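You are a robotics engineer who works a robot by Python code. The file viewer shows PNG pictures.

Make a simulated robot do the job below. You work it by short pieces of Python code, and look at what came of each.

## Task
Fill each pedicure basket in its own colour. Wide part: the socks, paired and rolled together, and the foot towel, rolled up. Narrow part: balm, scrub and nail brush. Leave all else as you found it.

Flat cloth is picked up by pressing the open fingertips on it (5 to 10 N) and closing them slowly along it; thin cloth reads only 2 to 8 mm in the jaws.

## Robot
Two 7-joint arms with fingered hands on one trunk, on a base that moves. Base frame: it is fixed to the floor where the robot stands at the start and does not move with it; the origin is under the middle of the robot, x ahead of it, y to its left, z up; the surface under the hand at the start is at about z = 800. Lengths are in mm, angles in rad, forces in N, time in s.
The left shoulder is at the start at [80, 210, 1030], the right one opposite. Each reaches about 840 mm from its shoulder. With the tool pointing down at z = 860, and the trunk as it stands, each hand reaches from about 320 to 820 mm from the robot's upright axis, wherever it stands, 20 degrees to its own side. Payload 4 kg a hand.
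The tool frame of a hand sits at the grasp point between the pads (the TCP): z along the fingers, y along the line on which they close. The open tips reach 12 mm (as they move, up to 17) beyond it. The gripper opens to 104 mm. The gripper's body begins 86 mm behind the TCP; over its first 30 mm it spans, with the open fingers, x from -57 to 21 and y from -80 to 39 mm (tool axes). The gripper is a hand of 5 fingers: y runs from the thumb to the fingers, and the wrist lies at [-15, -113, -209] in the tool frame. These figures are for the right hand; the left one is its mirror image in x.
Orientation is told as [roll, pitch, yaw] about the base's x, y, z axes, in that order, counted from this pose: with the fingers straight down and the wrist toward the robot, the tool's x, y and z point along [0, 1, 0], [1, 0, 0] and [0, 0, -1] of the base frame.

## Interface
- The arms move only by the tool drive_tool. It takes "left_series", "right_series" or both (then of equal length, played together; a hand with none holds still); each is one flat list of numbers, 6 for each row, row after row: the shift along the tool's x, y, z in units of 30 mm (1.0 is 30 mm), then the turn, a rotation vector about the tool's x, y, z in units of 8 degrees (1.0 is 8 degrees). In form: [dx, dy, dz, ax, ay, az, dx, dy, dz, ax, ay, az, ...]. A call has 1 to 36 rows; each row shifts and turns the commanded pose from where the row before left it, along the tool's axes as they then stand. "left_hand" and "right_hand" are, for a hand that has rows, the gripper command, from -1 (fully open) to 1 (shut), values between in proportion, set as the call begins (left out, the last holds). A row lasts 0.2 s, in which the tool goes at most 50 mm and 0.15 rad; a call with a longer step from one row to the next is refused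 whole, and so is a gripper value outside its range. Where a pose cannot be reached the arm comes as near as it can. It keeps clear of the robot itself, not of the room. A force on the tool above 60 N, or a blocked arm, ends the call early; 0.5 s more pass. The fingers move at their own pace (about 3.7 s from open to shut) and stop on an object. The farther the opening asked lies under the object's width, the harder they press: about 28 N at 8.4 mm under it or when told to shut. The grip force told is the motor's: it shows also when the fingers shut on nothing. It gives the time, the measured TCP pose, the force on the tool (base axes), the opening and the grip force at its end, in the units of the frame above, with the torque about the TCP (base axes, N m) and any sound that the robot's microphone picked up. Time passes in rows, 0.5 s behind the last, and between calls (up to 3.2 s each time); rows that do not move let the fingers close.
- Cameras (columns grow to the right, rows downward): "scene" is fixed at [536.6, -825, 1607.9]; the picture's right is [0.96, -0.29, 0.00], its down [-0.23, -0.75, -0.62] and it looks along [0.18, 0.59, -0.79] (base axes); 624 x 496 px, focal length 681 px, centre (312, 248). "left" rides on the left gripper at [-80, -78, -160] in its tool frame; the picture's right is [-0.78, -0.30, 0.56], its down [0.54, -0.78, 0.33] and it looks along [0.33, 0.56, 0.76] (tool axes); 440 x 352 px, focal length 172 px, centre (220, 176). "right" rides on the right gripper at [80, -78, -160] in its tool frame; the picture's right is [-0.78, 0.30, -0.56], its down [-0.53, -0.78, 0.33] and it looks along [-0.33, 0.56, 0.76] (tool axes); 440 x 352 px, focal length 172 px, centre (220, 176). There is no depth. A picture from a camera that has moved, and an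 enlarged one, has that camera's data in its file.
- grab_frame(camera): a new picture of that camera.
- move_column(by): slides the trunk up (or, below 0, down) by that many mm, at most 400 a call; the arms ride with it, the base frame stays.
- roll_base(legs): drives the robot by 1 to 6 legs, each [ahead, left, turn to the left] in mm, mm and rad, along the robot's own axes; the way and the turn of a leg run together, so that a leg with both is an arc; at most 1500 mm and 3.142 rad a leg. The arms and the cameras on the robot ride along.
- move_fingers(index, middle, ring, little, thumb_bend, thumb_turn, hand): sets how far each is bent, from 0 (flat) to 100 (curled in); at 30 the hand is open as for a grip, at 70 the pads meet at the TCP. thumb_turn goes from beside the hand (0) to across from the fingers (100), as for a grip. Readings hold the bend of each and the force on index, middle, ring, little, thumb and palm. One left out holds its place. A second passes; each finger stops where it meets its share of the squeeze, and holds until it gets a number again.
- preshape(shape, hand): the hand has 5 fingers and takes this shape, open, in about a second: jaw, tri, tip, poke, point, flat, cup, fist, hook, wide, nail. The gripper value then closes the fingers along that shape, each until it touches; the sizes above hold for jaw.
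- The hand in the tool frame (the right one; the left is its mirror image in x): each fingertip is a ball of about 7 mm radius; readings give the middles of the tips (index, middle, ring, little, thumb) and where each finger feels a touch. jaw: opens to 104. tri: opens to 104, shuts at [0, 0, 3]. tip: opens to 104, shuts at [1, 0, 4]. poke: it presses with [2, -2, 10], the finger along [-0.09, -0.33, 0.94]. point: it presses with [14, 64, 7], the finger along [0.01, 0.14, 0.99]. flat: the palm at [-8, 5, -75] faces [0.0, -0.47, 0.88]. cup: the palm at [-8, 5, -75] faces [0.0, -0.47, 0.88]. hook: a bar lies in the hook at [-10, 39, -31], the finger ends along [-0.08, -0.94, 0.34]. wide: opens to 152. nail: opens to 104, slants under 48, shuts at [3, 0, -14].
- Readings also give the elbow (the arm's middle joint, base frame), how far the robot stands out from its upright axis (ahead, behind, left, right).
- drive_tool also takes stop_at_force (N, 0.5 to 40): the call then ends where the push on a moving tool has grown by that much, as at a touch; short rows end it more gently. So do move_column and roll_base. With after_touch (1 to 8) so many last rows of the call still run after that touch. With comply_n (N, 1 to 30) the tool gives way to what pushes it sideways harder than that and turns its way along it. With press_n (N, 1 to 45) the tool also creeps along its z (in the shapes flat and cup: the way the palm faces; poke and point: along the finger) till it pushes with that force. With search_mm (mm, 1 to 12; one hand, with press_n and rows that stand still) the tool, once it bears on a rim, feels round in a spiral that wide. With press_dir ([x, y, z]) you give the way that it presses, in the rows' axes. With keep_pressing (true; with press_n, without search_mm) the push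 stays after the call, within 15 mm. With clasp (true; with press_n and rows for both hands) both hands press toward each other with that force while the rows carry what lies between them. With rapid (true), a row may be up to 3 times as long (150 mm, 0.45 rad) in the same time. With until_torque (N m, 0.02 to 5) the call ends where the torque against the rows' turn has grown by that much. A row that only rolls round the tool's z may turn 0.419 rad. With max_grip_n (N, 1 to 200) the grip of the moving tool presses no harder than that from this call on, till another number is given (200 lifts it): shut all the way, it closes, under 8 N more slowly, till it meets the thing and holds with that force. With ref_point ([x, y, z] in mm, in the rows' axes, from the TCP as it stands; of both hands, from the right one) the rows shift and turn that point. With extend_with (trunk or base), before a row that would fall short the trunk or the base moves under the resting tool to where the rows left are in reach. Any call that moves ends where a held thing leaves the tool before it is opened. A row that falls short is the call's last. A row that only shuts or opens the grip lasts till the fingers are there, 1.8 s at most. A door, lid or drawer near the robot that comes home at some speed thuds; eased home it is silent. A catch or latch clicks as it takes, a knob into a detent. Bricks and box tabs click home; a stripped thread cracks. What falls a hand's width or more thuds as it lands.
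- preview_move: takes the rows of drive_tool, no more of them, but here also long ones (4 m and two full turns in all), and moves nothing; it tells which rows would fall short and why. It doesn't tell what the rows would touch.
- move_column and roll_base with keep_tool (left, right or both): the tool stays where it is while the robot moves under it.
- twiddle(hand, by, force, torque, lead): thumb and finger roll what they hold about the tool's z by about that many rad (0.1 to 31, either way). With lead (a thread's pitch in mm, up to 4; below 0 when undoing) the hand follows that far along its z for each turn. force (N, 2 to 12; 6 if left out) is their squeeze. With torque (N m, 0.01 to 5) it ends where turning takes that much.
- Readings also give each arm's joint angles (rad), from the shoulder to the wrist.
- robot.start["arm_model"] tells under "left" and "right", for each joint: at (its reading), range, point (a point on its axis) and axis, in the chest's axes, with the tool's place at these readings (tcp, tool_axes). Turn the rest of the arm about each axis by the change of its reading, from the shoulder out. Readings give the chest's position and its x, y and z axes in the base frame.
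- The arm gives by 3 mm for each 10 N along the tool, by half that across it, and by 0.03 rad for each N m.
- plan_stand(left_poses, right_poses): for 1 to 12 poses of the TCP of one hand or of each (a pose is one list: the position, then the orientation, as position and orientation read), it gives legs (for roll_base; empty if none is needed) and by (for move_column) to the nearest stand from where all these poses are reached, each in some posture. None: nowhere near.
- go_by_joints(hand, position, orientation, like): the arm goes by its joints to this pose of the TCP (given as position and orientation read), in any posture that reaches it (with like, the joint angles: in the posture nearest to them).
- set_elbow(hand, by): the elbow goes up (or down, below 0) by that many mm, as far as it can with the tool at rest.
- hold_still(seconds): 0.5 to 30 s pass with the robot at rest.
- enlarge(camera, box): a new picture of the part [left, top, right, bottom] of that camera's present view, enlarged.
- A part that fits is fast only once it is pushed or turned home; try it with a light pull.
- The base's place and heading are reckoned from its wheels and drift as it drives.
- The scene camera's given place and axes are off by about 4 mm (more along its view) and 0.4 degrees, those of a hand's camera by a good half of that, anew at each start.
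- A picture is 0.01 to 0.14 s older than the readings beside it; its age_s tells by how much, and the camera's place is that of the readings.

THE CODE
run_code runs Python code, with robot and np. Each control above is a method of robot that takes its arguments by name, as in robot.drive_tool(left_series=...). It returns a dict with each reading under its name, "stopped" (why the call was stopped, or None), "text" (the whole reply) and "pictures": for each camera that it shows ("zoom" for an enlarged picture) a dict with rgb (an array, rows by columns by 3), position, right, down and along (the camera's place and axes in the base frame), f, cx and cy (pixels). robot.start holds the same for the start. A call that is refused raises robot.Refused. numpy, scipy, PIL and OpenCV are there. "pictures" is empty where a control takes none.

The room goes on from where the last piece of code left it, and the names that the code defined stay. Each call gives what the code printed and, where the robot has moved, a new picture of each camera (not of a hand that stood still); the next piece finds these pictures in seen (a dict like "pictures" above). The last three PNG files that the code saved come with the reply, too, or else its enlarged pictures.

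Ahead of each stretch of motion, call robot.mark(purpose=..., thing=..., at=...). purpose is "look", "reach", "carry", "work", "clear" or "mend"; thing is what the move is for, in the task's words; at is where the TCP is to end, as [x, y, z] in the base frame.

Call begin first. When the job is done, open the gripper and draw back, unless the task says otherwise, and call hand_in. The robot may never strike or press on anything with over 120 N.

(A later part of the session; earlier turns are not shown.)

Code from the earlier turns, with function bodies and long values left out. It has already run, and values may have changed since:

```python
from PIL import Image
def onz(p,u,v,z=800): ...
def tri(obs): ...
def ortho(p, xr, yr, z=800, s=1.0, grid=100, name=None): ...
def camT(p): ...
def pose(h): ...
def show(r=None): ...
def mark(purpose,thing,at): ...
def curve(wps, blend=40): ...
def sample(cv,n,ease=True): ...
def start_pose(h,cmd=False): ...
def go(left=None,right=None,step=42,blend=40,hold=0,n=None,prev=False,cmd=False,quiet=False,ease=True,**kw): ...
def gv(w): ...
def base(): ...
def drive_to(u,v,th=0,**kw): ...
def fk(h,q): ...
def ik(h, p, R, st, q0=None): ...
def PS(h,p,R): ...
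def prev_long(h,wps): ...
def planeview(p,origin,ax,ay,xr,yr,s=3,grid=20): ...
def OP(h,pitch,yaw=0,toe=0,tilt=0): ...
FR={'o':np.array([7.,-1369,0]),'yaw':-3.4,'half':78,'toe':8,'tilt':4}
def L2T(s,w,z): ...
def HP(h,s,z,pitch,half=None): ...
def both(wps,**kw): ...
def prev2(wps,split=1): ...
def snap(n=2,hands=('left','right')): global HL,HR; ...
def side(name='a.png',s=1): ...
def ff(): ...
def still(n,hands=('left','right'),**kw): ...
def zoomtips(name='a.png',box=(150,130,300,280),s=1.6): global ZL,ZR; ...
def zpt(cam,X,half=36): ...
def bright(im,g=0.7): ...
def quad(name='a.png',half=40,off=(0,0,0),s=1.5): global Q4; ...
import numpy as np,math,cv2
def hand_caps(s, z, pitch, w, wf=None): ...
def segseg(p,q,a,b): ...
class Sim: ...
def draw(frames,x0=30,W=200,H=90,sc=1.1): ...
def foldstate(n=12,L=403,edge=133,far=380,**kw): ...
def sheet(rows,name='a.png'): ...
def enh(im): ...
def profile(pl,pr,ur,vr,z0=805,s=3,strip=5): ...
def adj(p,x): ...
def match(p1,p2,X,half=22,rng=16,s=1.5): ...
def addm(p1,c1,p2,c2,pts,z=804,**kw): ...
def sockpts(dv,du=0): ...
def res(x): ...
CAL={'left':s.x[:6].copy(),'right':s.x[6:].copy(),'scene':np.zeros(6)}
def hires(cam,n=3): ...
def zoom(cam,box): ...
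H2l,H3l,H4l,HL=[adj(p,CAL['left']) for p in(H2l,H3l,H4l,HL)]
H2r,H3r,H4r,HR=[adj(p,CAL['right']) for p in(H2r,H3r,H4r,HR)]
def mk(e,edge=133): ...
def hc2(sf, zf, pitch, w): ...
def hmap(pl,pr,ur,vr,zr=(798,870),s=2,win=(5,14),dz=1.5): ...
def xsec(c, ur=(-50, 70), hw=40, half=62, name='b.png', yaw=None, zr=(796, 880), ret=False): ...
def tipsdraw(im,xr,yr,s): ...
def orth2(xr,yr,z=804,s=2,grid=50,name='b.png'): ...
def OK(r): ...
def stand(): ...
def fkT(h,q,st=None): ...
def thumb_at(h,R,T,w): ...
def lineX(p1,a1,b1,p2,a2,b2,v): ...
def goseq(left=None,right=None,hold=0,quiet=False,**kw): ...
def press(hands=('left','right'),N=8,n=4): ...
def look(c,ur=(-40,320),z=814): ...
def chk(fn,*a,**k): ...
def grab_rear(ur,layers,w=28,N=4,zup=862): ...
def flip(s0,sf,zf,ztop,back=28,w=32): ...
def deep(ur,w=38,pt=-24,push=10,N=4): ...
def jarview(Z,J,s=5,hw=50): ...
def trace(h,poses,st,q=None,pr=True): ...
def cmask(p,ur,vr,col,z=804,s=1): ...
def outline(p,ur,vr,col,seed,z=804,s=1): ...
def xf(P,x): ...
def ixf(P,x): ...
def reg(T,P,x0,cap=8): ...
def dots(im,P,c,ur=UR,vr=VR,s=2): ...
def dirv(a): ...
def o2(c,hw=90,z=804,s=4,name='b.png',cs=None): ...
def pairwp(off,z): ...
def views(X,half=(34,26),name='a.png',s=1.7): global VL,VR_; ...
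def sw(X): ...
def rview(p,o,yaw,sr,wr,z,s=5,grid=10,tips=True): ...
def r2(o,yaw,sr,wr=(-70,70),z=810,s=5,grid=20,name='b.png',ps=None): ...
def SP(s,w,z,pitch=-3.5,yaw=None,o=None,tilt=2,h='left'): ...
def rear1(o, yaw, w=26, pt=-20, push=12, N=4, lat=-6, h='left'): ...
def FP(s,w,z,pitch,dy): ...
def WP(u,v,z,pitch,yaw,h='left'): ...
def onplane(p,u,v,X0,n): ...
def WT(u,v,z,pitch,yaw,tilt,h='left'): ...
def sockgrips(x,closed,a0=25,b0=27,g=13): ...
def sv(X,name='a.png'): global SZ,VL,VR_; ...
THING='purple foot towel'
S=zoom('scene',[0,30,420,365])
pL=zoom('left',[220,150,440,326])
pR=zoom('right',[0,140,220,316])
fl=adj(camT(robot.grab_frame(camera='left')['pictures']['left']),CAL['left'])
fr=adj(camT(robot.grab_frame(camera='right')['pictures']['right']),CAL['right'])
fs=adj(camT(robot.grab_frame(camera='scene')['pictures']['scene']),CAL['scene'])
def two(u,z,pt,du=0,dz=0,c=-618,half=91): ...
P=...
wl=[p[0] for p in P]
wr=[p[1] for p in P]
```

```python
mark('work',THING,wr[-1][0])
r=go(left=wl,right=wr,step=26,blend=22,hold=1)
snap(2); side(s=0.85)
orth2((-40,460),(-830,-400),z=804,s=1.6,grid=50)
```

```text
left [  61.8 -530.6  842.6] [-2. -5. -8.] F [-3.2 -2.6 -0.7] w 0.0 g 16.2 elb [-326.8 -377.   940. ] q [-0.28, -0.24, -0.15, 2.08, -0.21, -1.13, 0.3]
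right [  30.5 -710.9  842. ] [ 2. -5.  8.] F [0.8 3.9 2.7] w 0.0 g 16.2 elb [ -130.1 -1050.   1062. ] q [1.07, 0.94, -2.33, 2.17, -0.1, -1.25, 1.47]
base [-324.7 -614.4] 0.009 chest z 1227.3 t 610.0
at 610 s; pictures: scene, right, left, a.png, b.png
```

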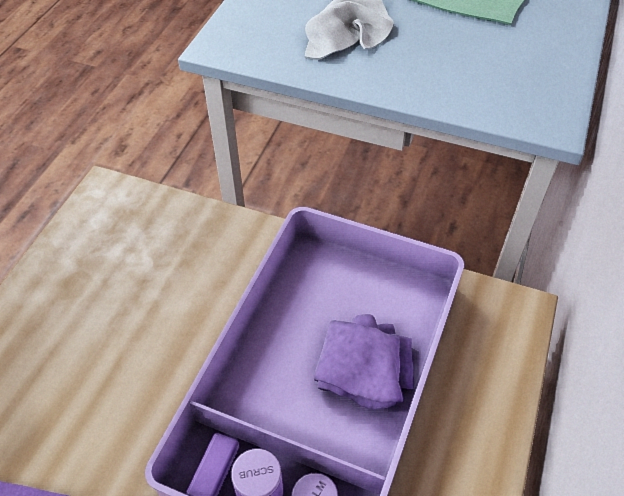

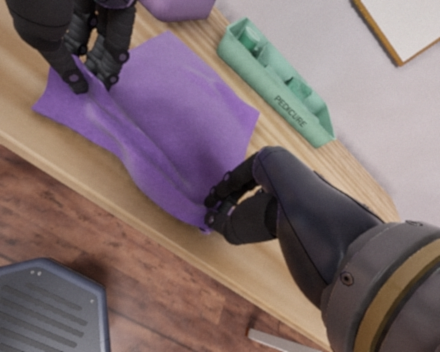

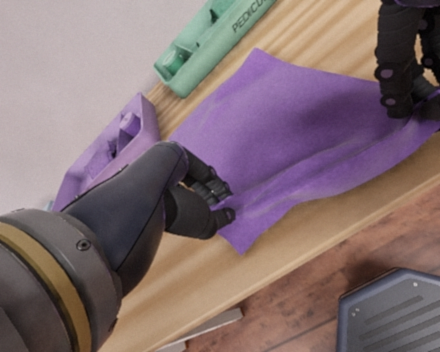

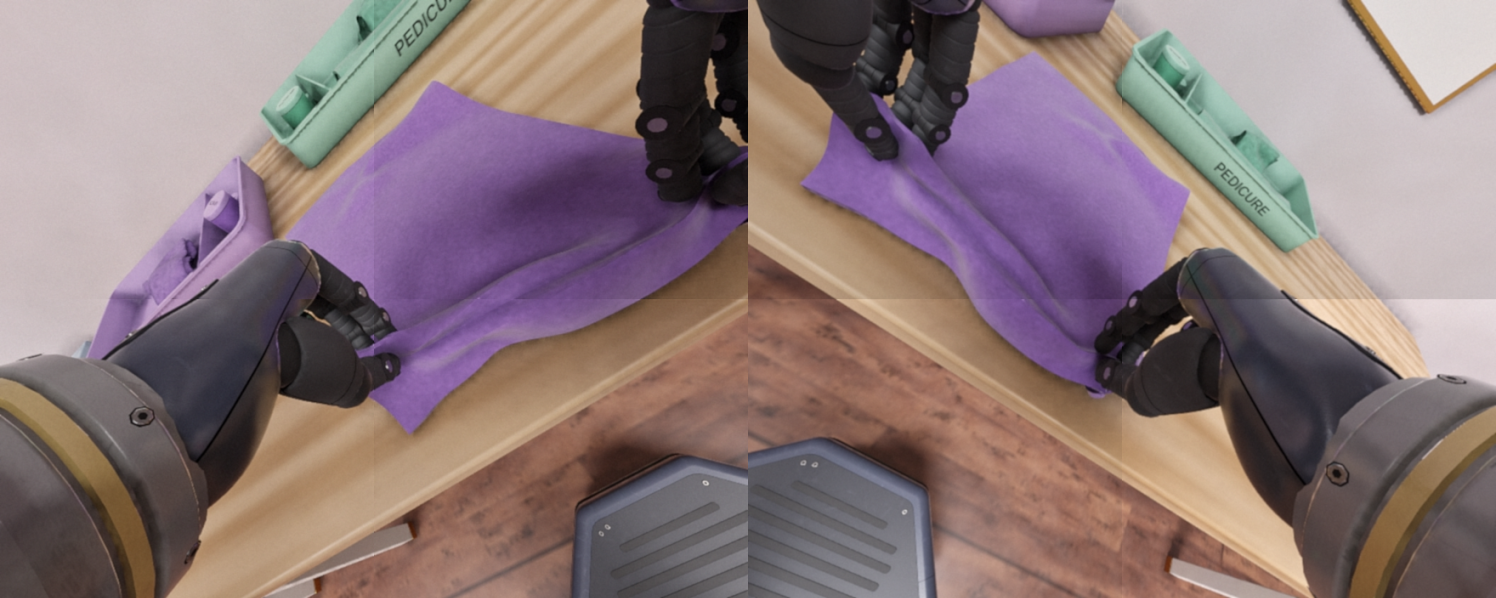

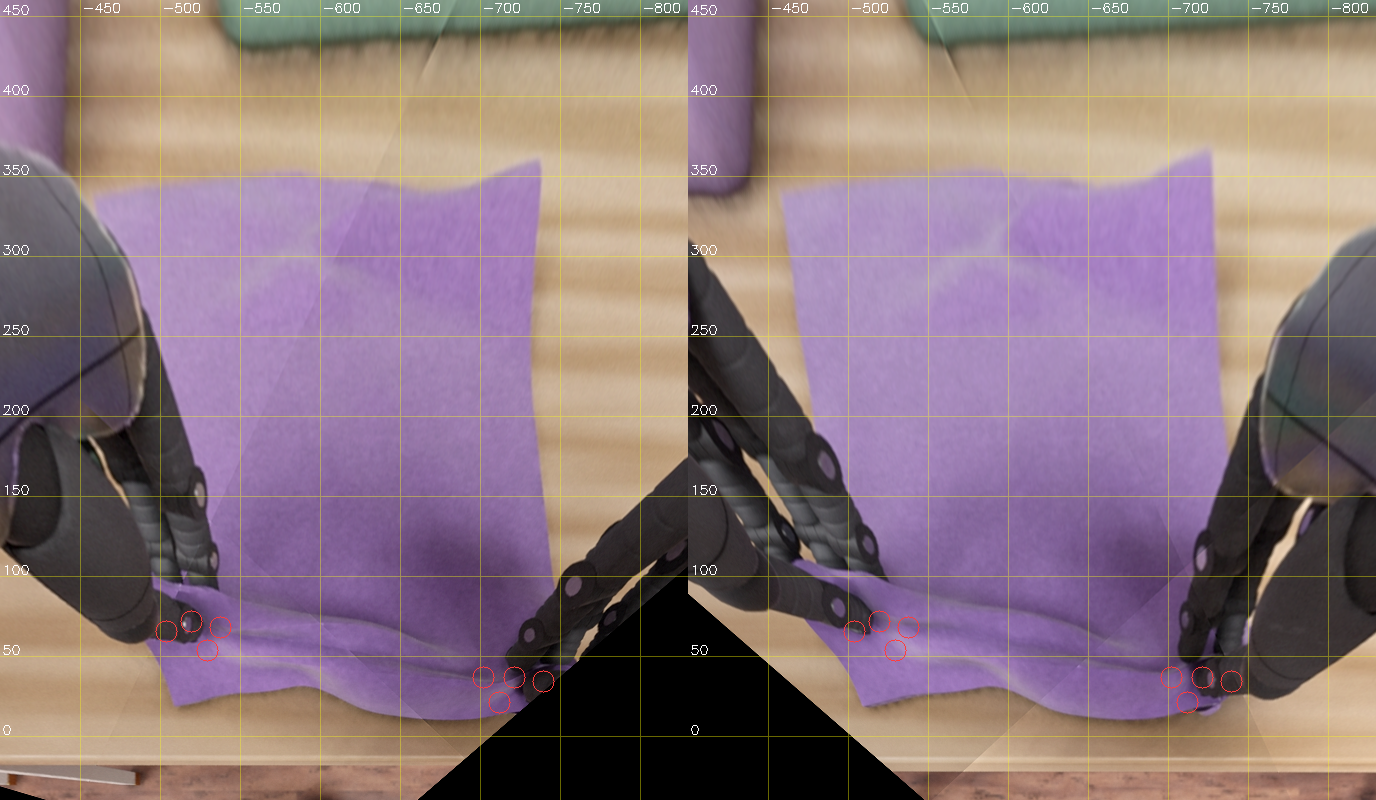

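```python
mark('clear',THING,np.array([200,-680,900.]))
pl=WT(60,-529,824,-4,-8,2); pr=WT(26,-711,822,-4,8,2,'right')
OK(go(left=[pl],right=[pr],step=12,quiet=True))
r=go(left=[WT(60,-529,827,-4,-8,2)],right=[WT(26,-711,825,-4,8,2,'right')],n=1,hold=4,left_hand=gv(34),right_hand=gv(34),quiet=True)
wl=[WT(64,-529,862,-4,-8,2),WT(150,-524,895,-4,-8,2),WT(272,-518,885,-4,-8,2)]
wr=[WT(30,-711,862,-4,8,2,'right'),WT(135,-698,895,-4,10,2,'right'),WT(278,-679,885,-4,12,2,'right')]
chk(go,left=wl,right=wr,step=32,blend=25)
mark('reach',THING,wr[-1][0])
r=go(left=wl,right=wr,step=32,blend=25,hold=1)
snap(3); side(s=0.85)
orth2((60,420),(-800,-400),z=804.5,s=2,grid=20)
```

```text
left [ 272.1 -518.7  885.6] [-2. -4. -8.] F [-1.4 -0.3  0.5] w 34.6 g 0.1 elb [-118.3 -422.3  954. ] q [-0.16, 0.49, -0.04, 1.47, 0.01, -1.24, 0.08]
right [ 278.  -678.3  885.7] [ 2. -4. 12.] F [-0.8  0.4  1.6] w 34.6 g 0.0 elb [  -8.1 -977.7 1114. ] q [0.52, 1.18, -1.63, 1.42, 0.64, -0.94, 0.95]
base [-324.7 -614.4] 0.009 chest z 1227.8 t 614.6
at 615 s; pictures: scene, right, left, b.png
```

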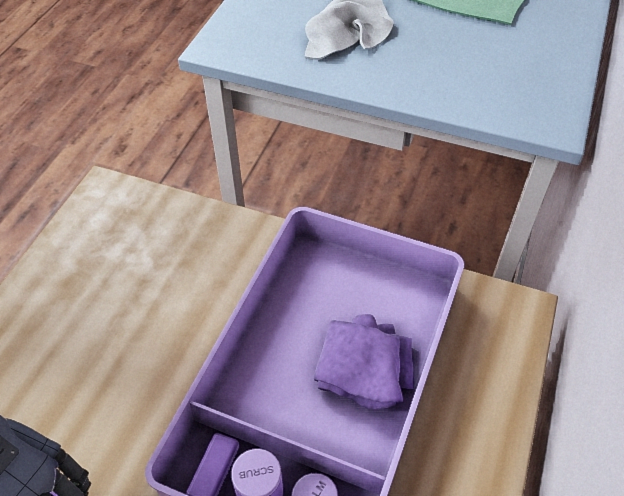

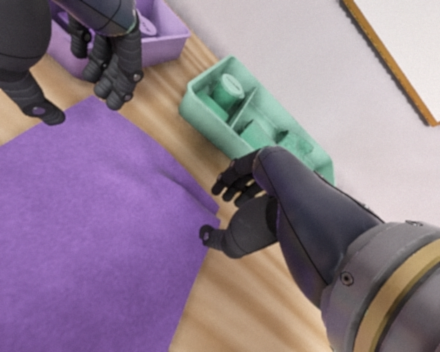

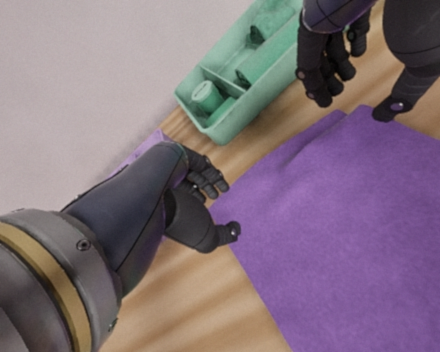

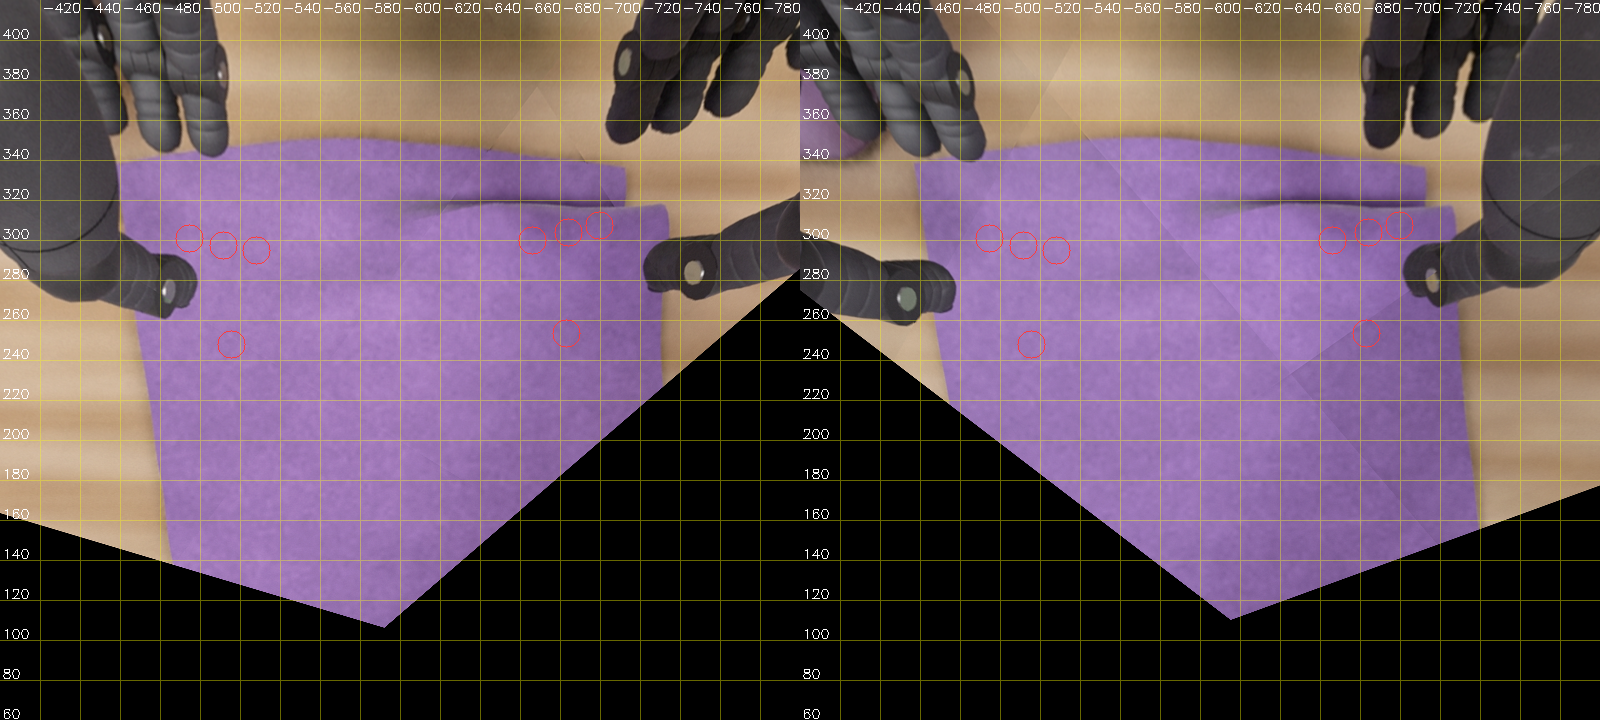

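```python
wl=[WT(298,-514,848,-3.5,-6,2),WT(301,-513,819,-3.5,-6,2)]
wr=[WT(308,-675,848,-2.5,13,2,'right'),WT(311.5,-674,820,-2,13,2,'right')]
chk(go,left=wl,right=wr,step=22,blend=10)
mark('reach',THING,wr[-1][0])
OK(go(left=wl,right=wr,step=22,blend=10,hold=1,left_hand=gv(34),right_hand=gv(24),quiet=True))
press(N=8,n=3); show(); ff()
zoomtips(box=(0,40,320,296),s=1.7)
```

```text
left [ 301.3 -513.4  815. ] [-2. -4. -6.] F [-2.7  2.1  8.9] w 34.6 g 0.0 elb [-113.3 -422.3  957. ] q [-0.15, 0.52, -0.04, 1.19, -0.01, -0.99, 0.09]
right [ 311.1 -673.8  815.5] [ 2. -2. 13.] F [1.5 1.  6.6] w 25.3 g 0.1 elb [   3.  -940.7 1093. ] q [0.38, 1.1, -1.64, 1.08, 0.7, -0.74, 0.83]
base [-324.7 -614.4] 0.009 chest z 1227.6 t 618.1
left ff [0.0, 0.0, 0.1, 0.0, 0.1, 0.1] tips [[324.4, -522.3, 812.3], [326.4, -505.6, 811.8], [329.2, -488.5, 816.1], [276.6, -510.5, 810.2]]
right ff [0.0, 0.0, 0.0, 0.0, 0.0, 0.0] tips [[328.3, -663.6, 813.0], [332.2, -680.1, 812.3], [335.6, -696.0, 815.4], [292.8, -678.1, 812.4]]
at 618 s; pictures: scene, right, left, a.png
```

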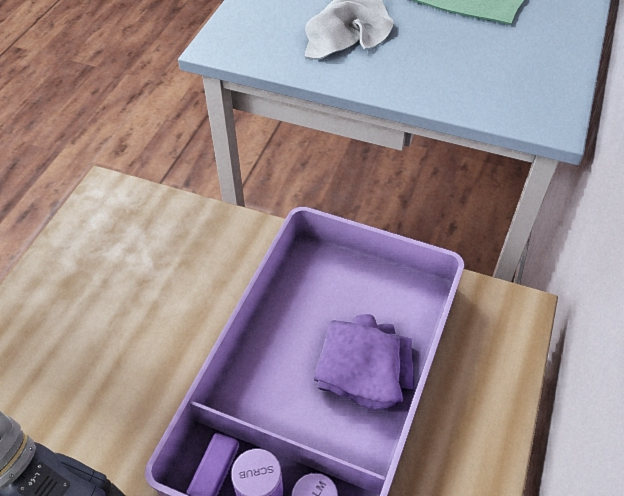

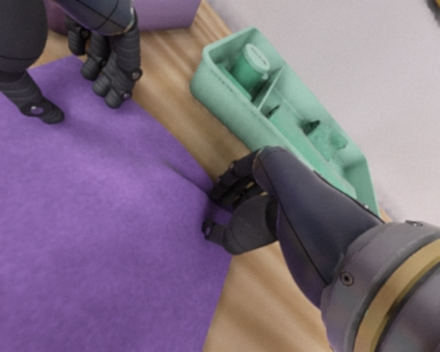

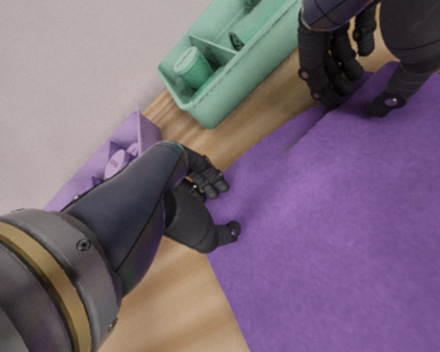

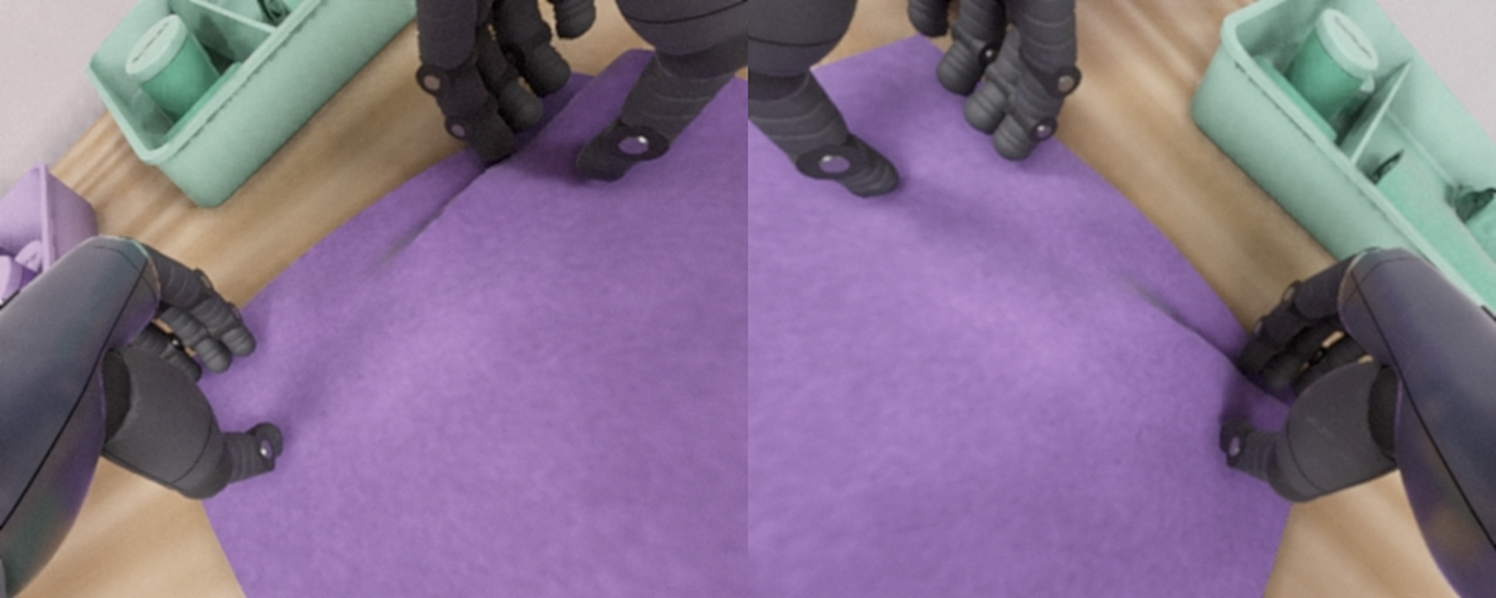

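```python
mark('work',THING,pose('right')[0])
pl,Rl=pose('left');pr,Rr=pose('right')
r=go(left=[(pl+np.array([0.5,0,0.]),Rl)],right=[(pr+np.array([8,1.5,0.]),Rr)],n=5,ease=False,hold=3,left_hand=1,right_hand=1,press_n=9,max_grip_n=16); ff()
wl=[WT(296,-513,850,-6,-6,2),WT(284,-515,895,-8,-7,2)]
wr=[WT(310,-673,850,-6,13,2,'right'),WT(294,-676,895,-8,12,2,'right')]
chk(go,left=wl,right=wr,step=16,blend=12)
mark('work',THING,wr[-1][0])
r=go(left=wl,right=wr,step=16,blend=12,hold=1)
zoomtips(box=(0,40,320,296),s=1.7)
```

```text
left [ 302.5 -514.5  815.1] [-2. -4. -6.] F [-2.3 -1.2  8.7] w 0.0 g 16.3 elb [-112.7 -423.1  957. ] q [-0.15, 0.52, -0.04, 1.19, -0.01, -0.99, 0.09]
right [ 318.9 -672.8  815.5] [ 2. -2. 13.] F [0.3 2.2 7.2] w 1.3 g 15.6 elb [   6.  -934.7 1094. ] q [0.35, 1.11, -1.63, 1.04, 0.72, -0.73, 0.8]
base [-324.7 -614.4] 0.009 chest z 1227.5 t 620.2
left ff [0.0, 0.1, 0.0, 0.0, 0.0, 0.0] tips [[306.6, -519.1, 810.8], [307.2, -504.3, 811.4], [305.8, -486.4, 813.9], [290.9, -512.9, 810.9]]
right ff [0.1, 0.1, 0.0, 0.0, 0.1, 0.1] tips [[321.3, -666.1, 811.7], [322.2, -682.8, 812.4], [323.8, -699.6, 814.2], [306.9, -672.2, 813.6]]
left [ 284.1 -514.2  889.3] [-2. -8. -7.] F [-1.  -0.6 -1.7] w 0.0 g 16.2 elb [-121.1 -421.9  953. ] q [-0.16, 0.48, -0.04, 1.47, -0.01, -1.17, 0.09]
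right [ 294.5 -675.9  891.4] [ 2. -8. 12.] F [-0.2  0.2 -1.5] w 0.0 g 15.5 elb [  -9.1 -974.7 1107. ] q [0.51, 1.15, -1.6, 1.4, 0.57, -0.9, 0.95]
base [-324.7 -614.4] 0.009 chest z 1227.5 t 622.4
at 622 s; pictures: scene, right, left, a.png
```

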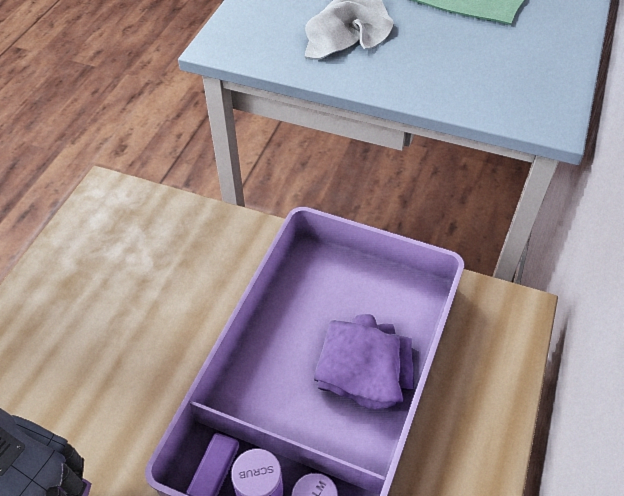

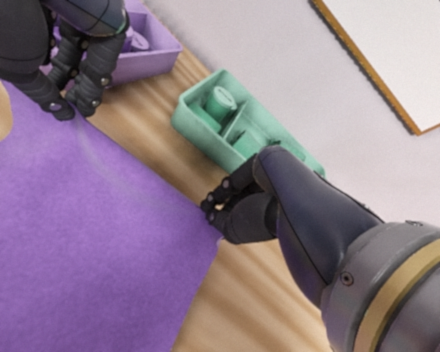

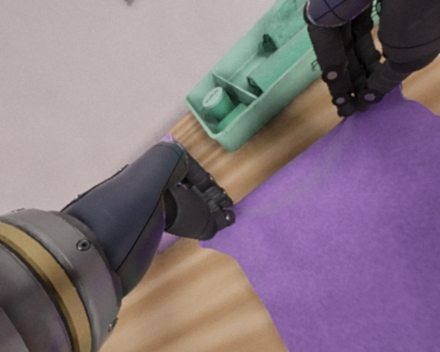

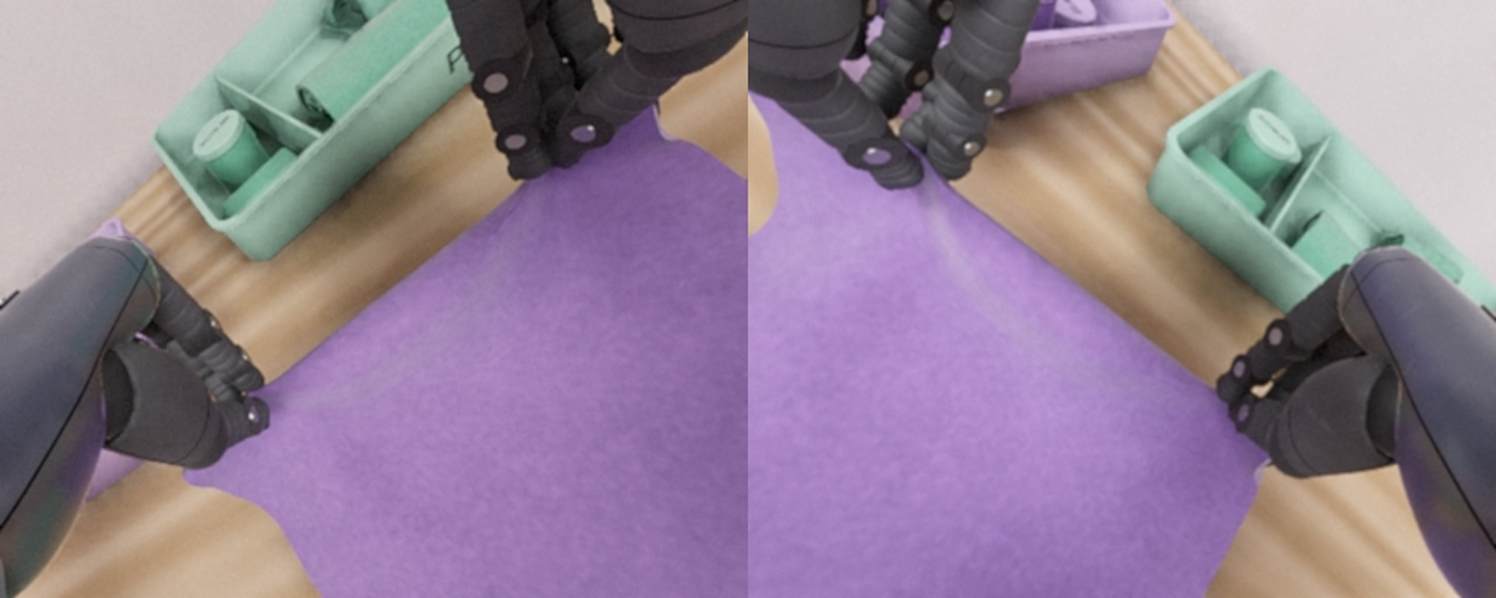

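```python
FR.update(o=np.array([0.,-606,0]),yaw=0,half=80.8,toe=10,tilt=2)
wp=[(296,960,-12),(335,1080,-17),(378,1165,-20)]
chk(both,wp,step=30,blend=30)
mark('work',THING,HP('right',*wp[-1])[0])
r=both(wp,step=28,blend=30,hold=3)
snap(2); side(s=0.85)
```

```text
left [ 377.5 -526.2 1164.9] [  2. -19. -11.] F [-2.6 -0.8 -1.6] w 0.0 g 15.8 elb [  21.7 -442.6 1088. ] q [-0.15, 1.16, -0.05, 1.26, 0.01, -1.43, 0.01]
right [ 377.6 -686.8 1165.5] [ -2. -20.  11.] F [-1.1  0.4 -0.6] w 0.0 g 16.0 elb [  28.9 -958.8 1238. ] q [0.41, 1.63, -1.28, 1.26, 0.88, -1.1, 0.74]
base [-324.7 -614.4] 0.009 chest z 1226.8 t 625.6
at 628 s; pictures: scene, right, left, a.png
```

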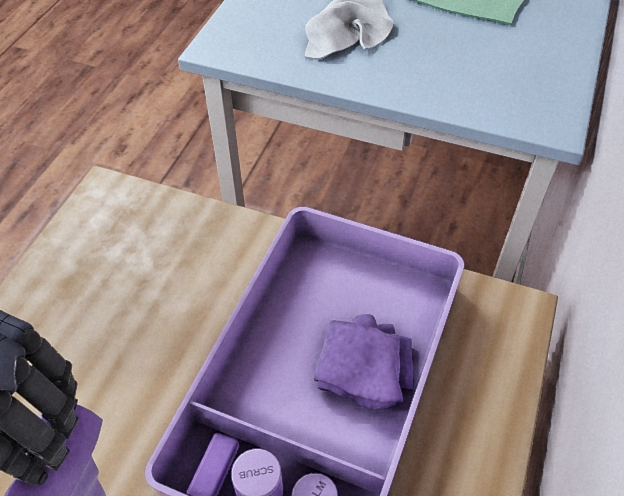

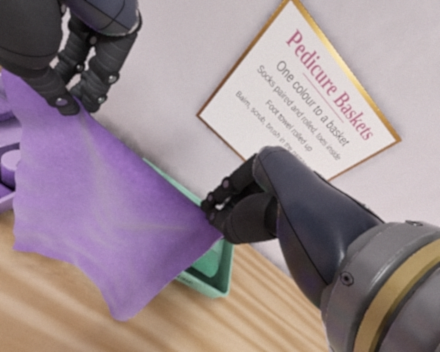

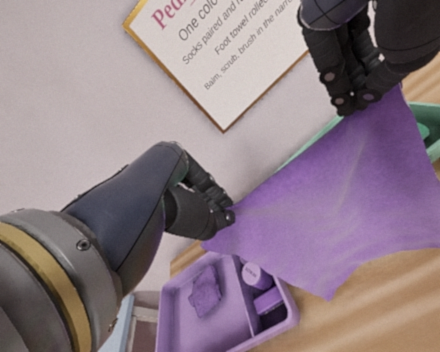

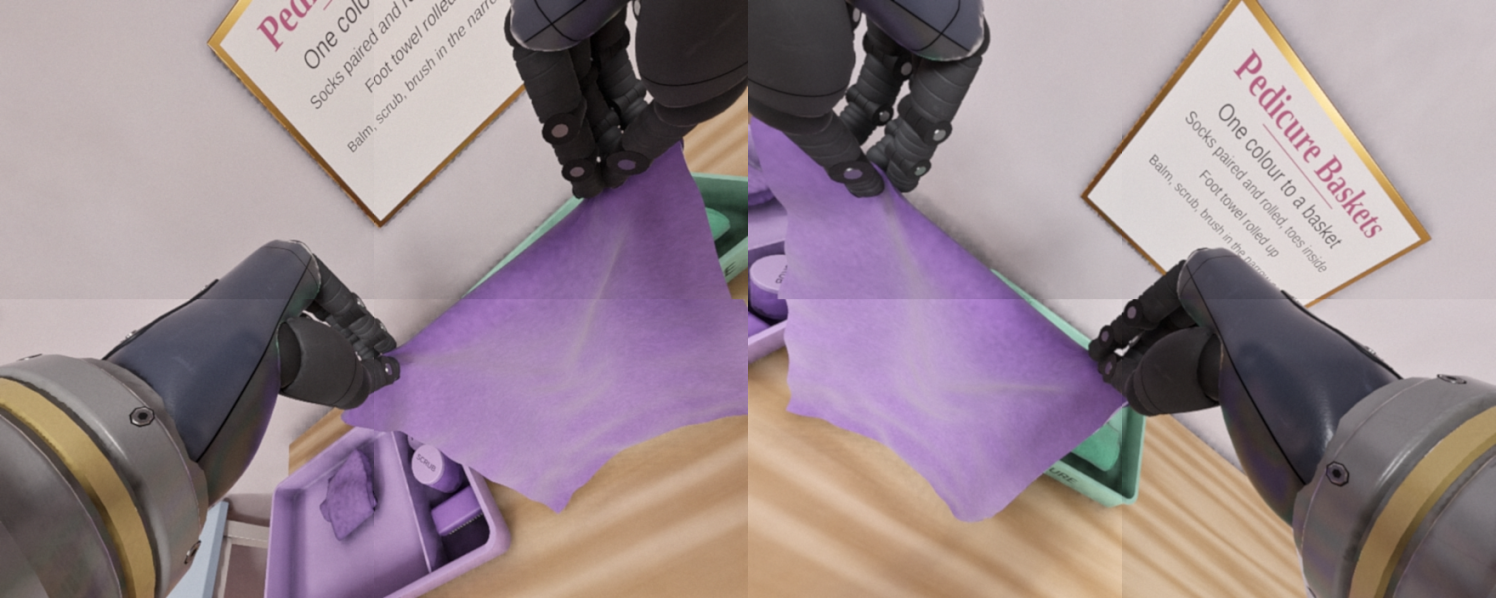

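```python
pL=zoom('left',[270,200,440,336]); pR=zoom('right',[0,200,170,336])
Image.fromarray(cv2.resize(bright(np.hstack([pL['rgb'],pR['rgb']])),None,fx=1.8,fy=1.8,interpolation=cv2.INTER_CUBIC)).save('a.png')
Image.fromarray(np.hstack([bright(ortho(p,(230,470),(-800,-430),z=835,s=2,grid=20),.85) for p in(pL,pR)])).save('b.png')
```

```text
at 630 s; pictures: a.png, b.png
```

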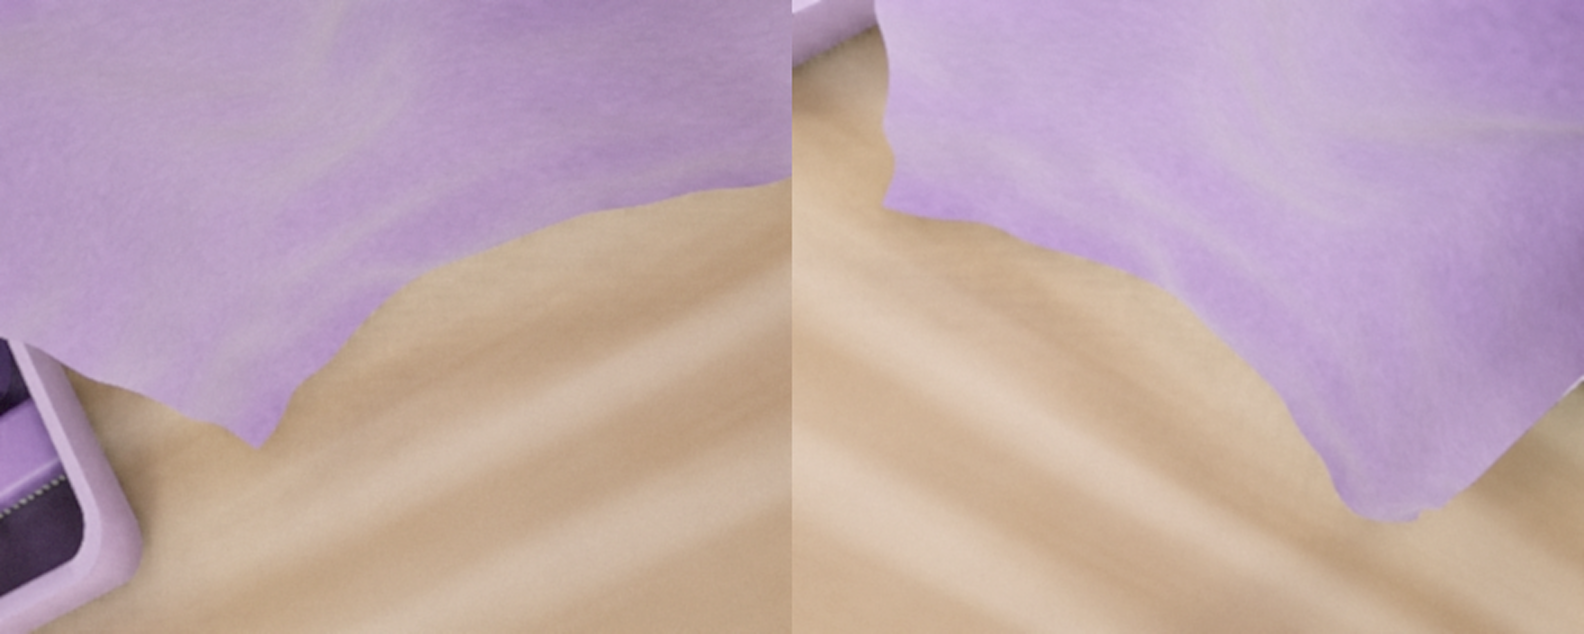

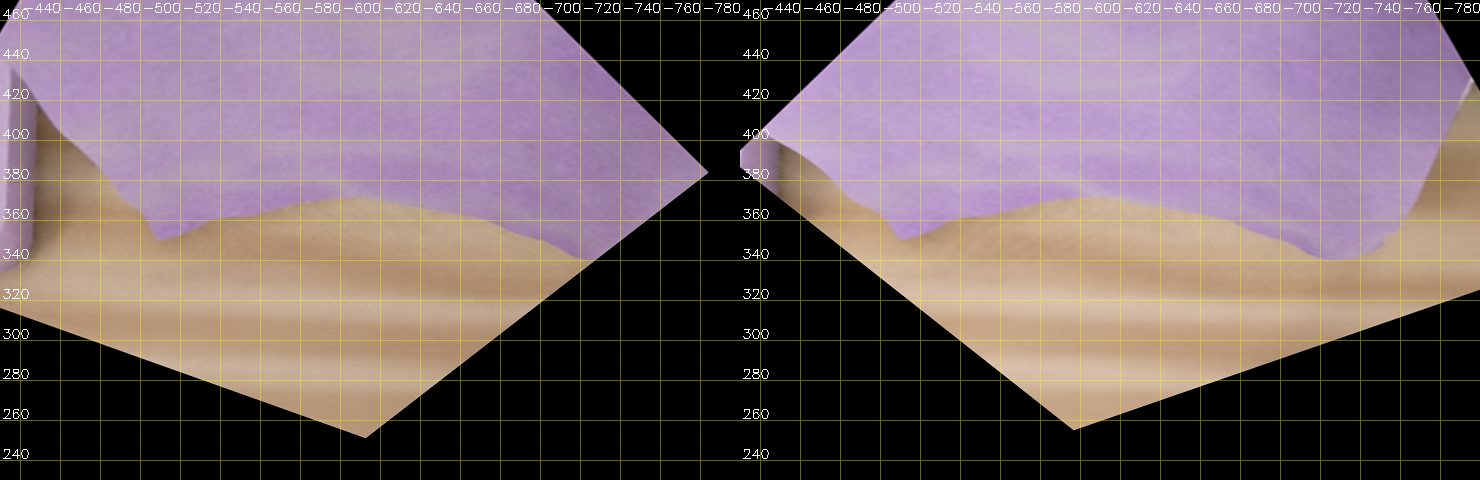

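```python
wp=[(396,1145,-20),(388,1124,-20),(318,1112,-19),(255,1066,-17),(160,975,-13),(75,892,-8),(26,850,-4)]
chk(both,wp,step=26,blend=18)
mark('work',THING,HP('right',*wp[-1])[0])
r=both(wp,step=25,blend=18,hold=1)
snap(2); side(s=0.85)
orth2((-40,400),(-800,-420),z=804.5,s=1.8,grid=50)
```

```text
left [  27.4 -525.8  849.1] [ -1.  -4. -10.] F [-2.  -0.7  0. ] w 0.0 g 15.0 elb [-357.  -368.3  952. ] q [-0.27, -0.35, -0.18, 2.18, -0.22, -1.13, 0.27]
right [  25.6 -686.7  849.2] [ 1. -4. 10.] F [0.5 0.2 0.8] w 0.0 g 16.1 elb [  -86.8 -1027.7  1067. ] q [0.87, 0.96, -2.24, 2.17, -0.02, -1.36, 1.52]
base [-324.7 -614.4] 0.009 chest z 1227.0 t 634.4
at 634 s; pictures: scene, right, left, a.png, b.png
```

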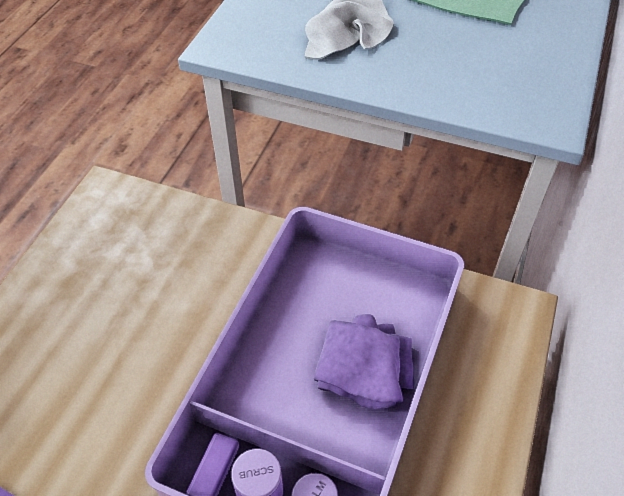

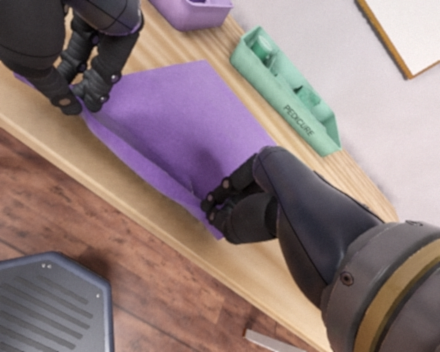

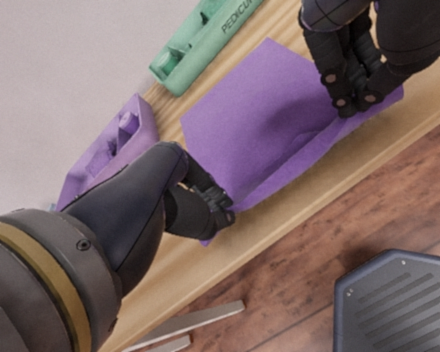

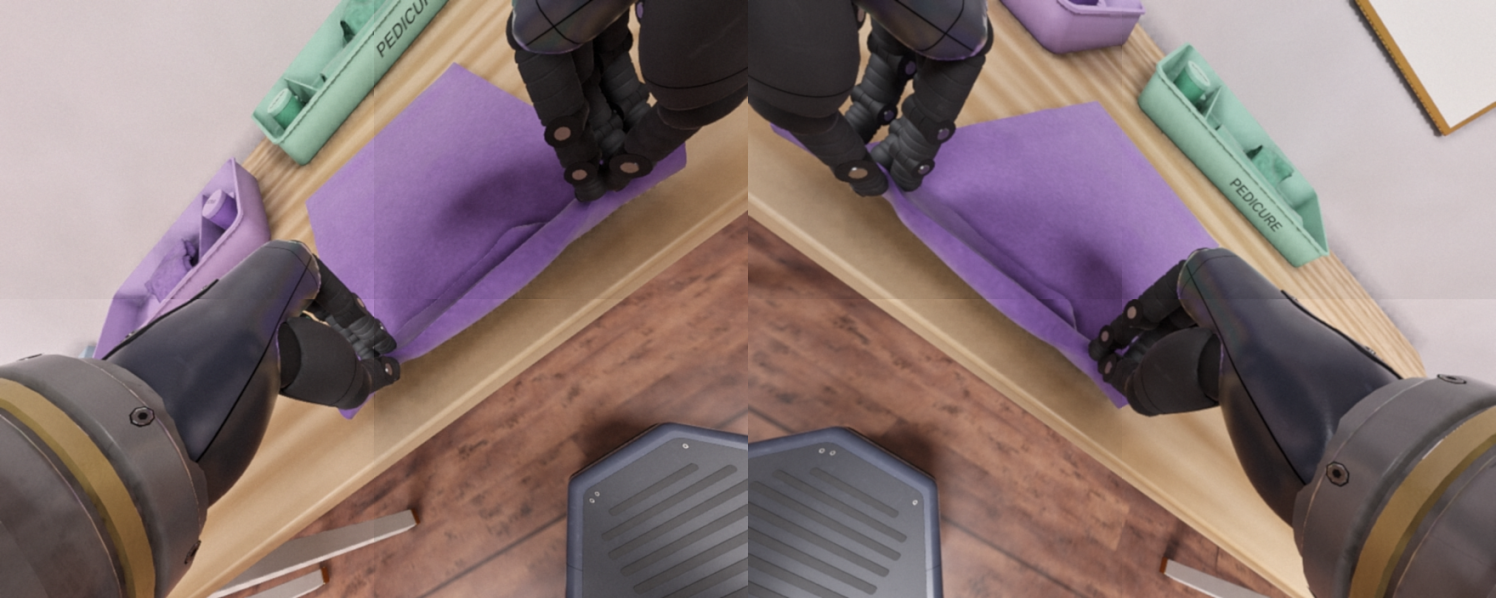

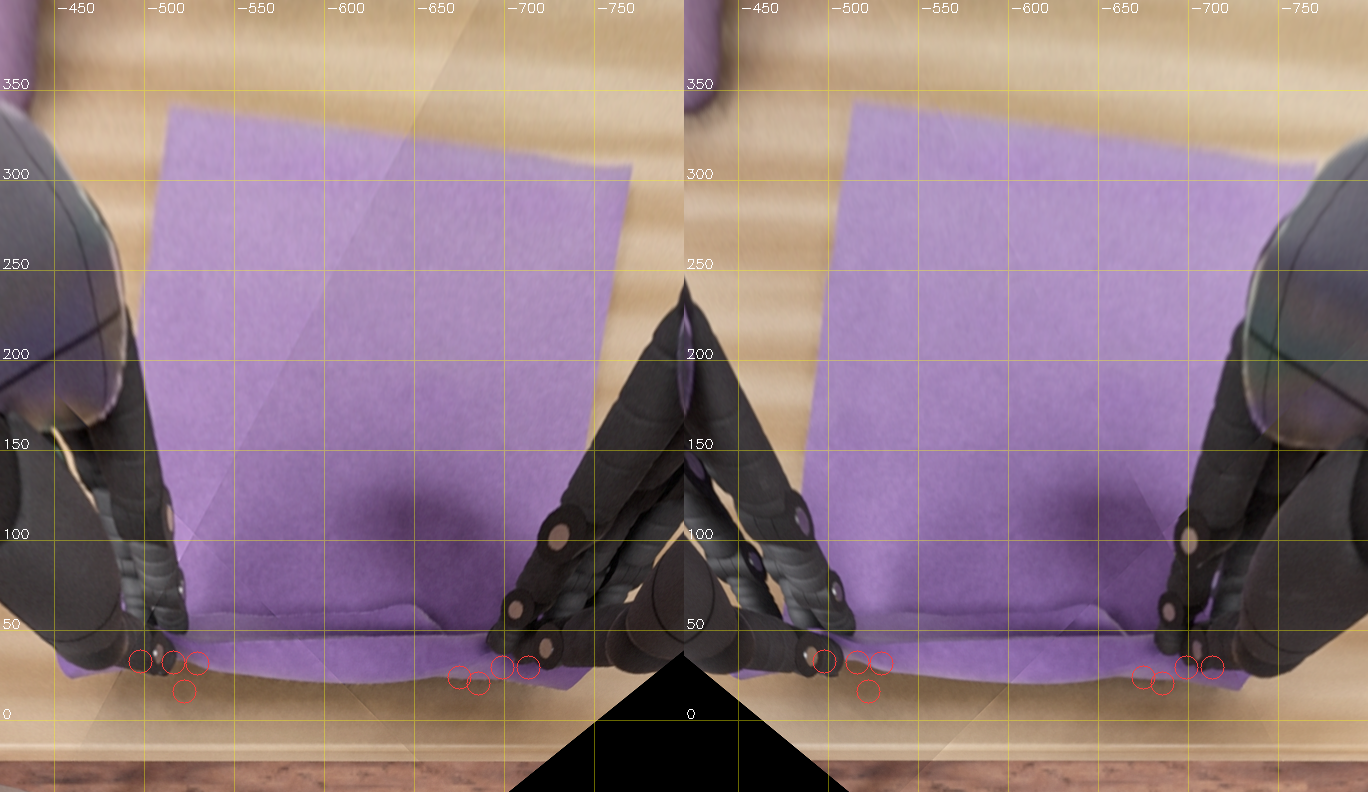

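```python
FR.update(o=np.array([26.5,-606.3,0]),yaw=-8,half=80.3,toe=10,tilt=2)
fr_=[.27,.57,.86,1]; zs=[858,856,843,829]; ps=[5,14,20,22]
def hp(h,s,z,p,f):
    P,_=HP(h,s,z,p); return P,OP(h,p,-8*f,10,2)
wl=[hp('left',-10.3+83*f,z+(1 if f<1 else 0),p,f) for f,z,p in zip(fr_,zs,ps)]
wr=[hp('right',10.3+63*f,z-(3 if f<1 else 0),p,f) for f,z,p in zip(fr_,zs,ps)]
chk(go,left=wl,right=wr,step=16,blend=10)
mark('work',THING,wr[-1][0])
r=go(left=wl,right=wr,step=16,blend=10,hold=1)
look(50,ur=(-20,360))
```

```text
left [ 109.7 -536.7  828.2] [ -6.  22. -19.] F [-2.1 -1.  -0.3] w 0.0 g 16.0 elb [-170.1 -414.7  935. ] q [-0.18, 0.31, -0.1, 1.64, 0.13, -1.68, 0.03]
right [  87.9 -696.   829.8] [ 6. 22.  3.] F [-0.9  0.6  1.3] w 0.0 g 15.9 elb [  -56.4 -1010.   1077. ] q [0.73, 1.04, -1.78, 1.76, 0.8, -1.29, 1.16]
base [-324.7 -614.4] 0.009 chest z 1226.5 t 637.5
at 637 s; pictures: scene, right, left, a.png, b.png, c.png
```

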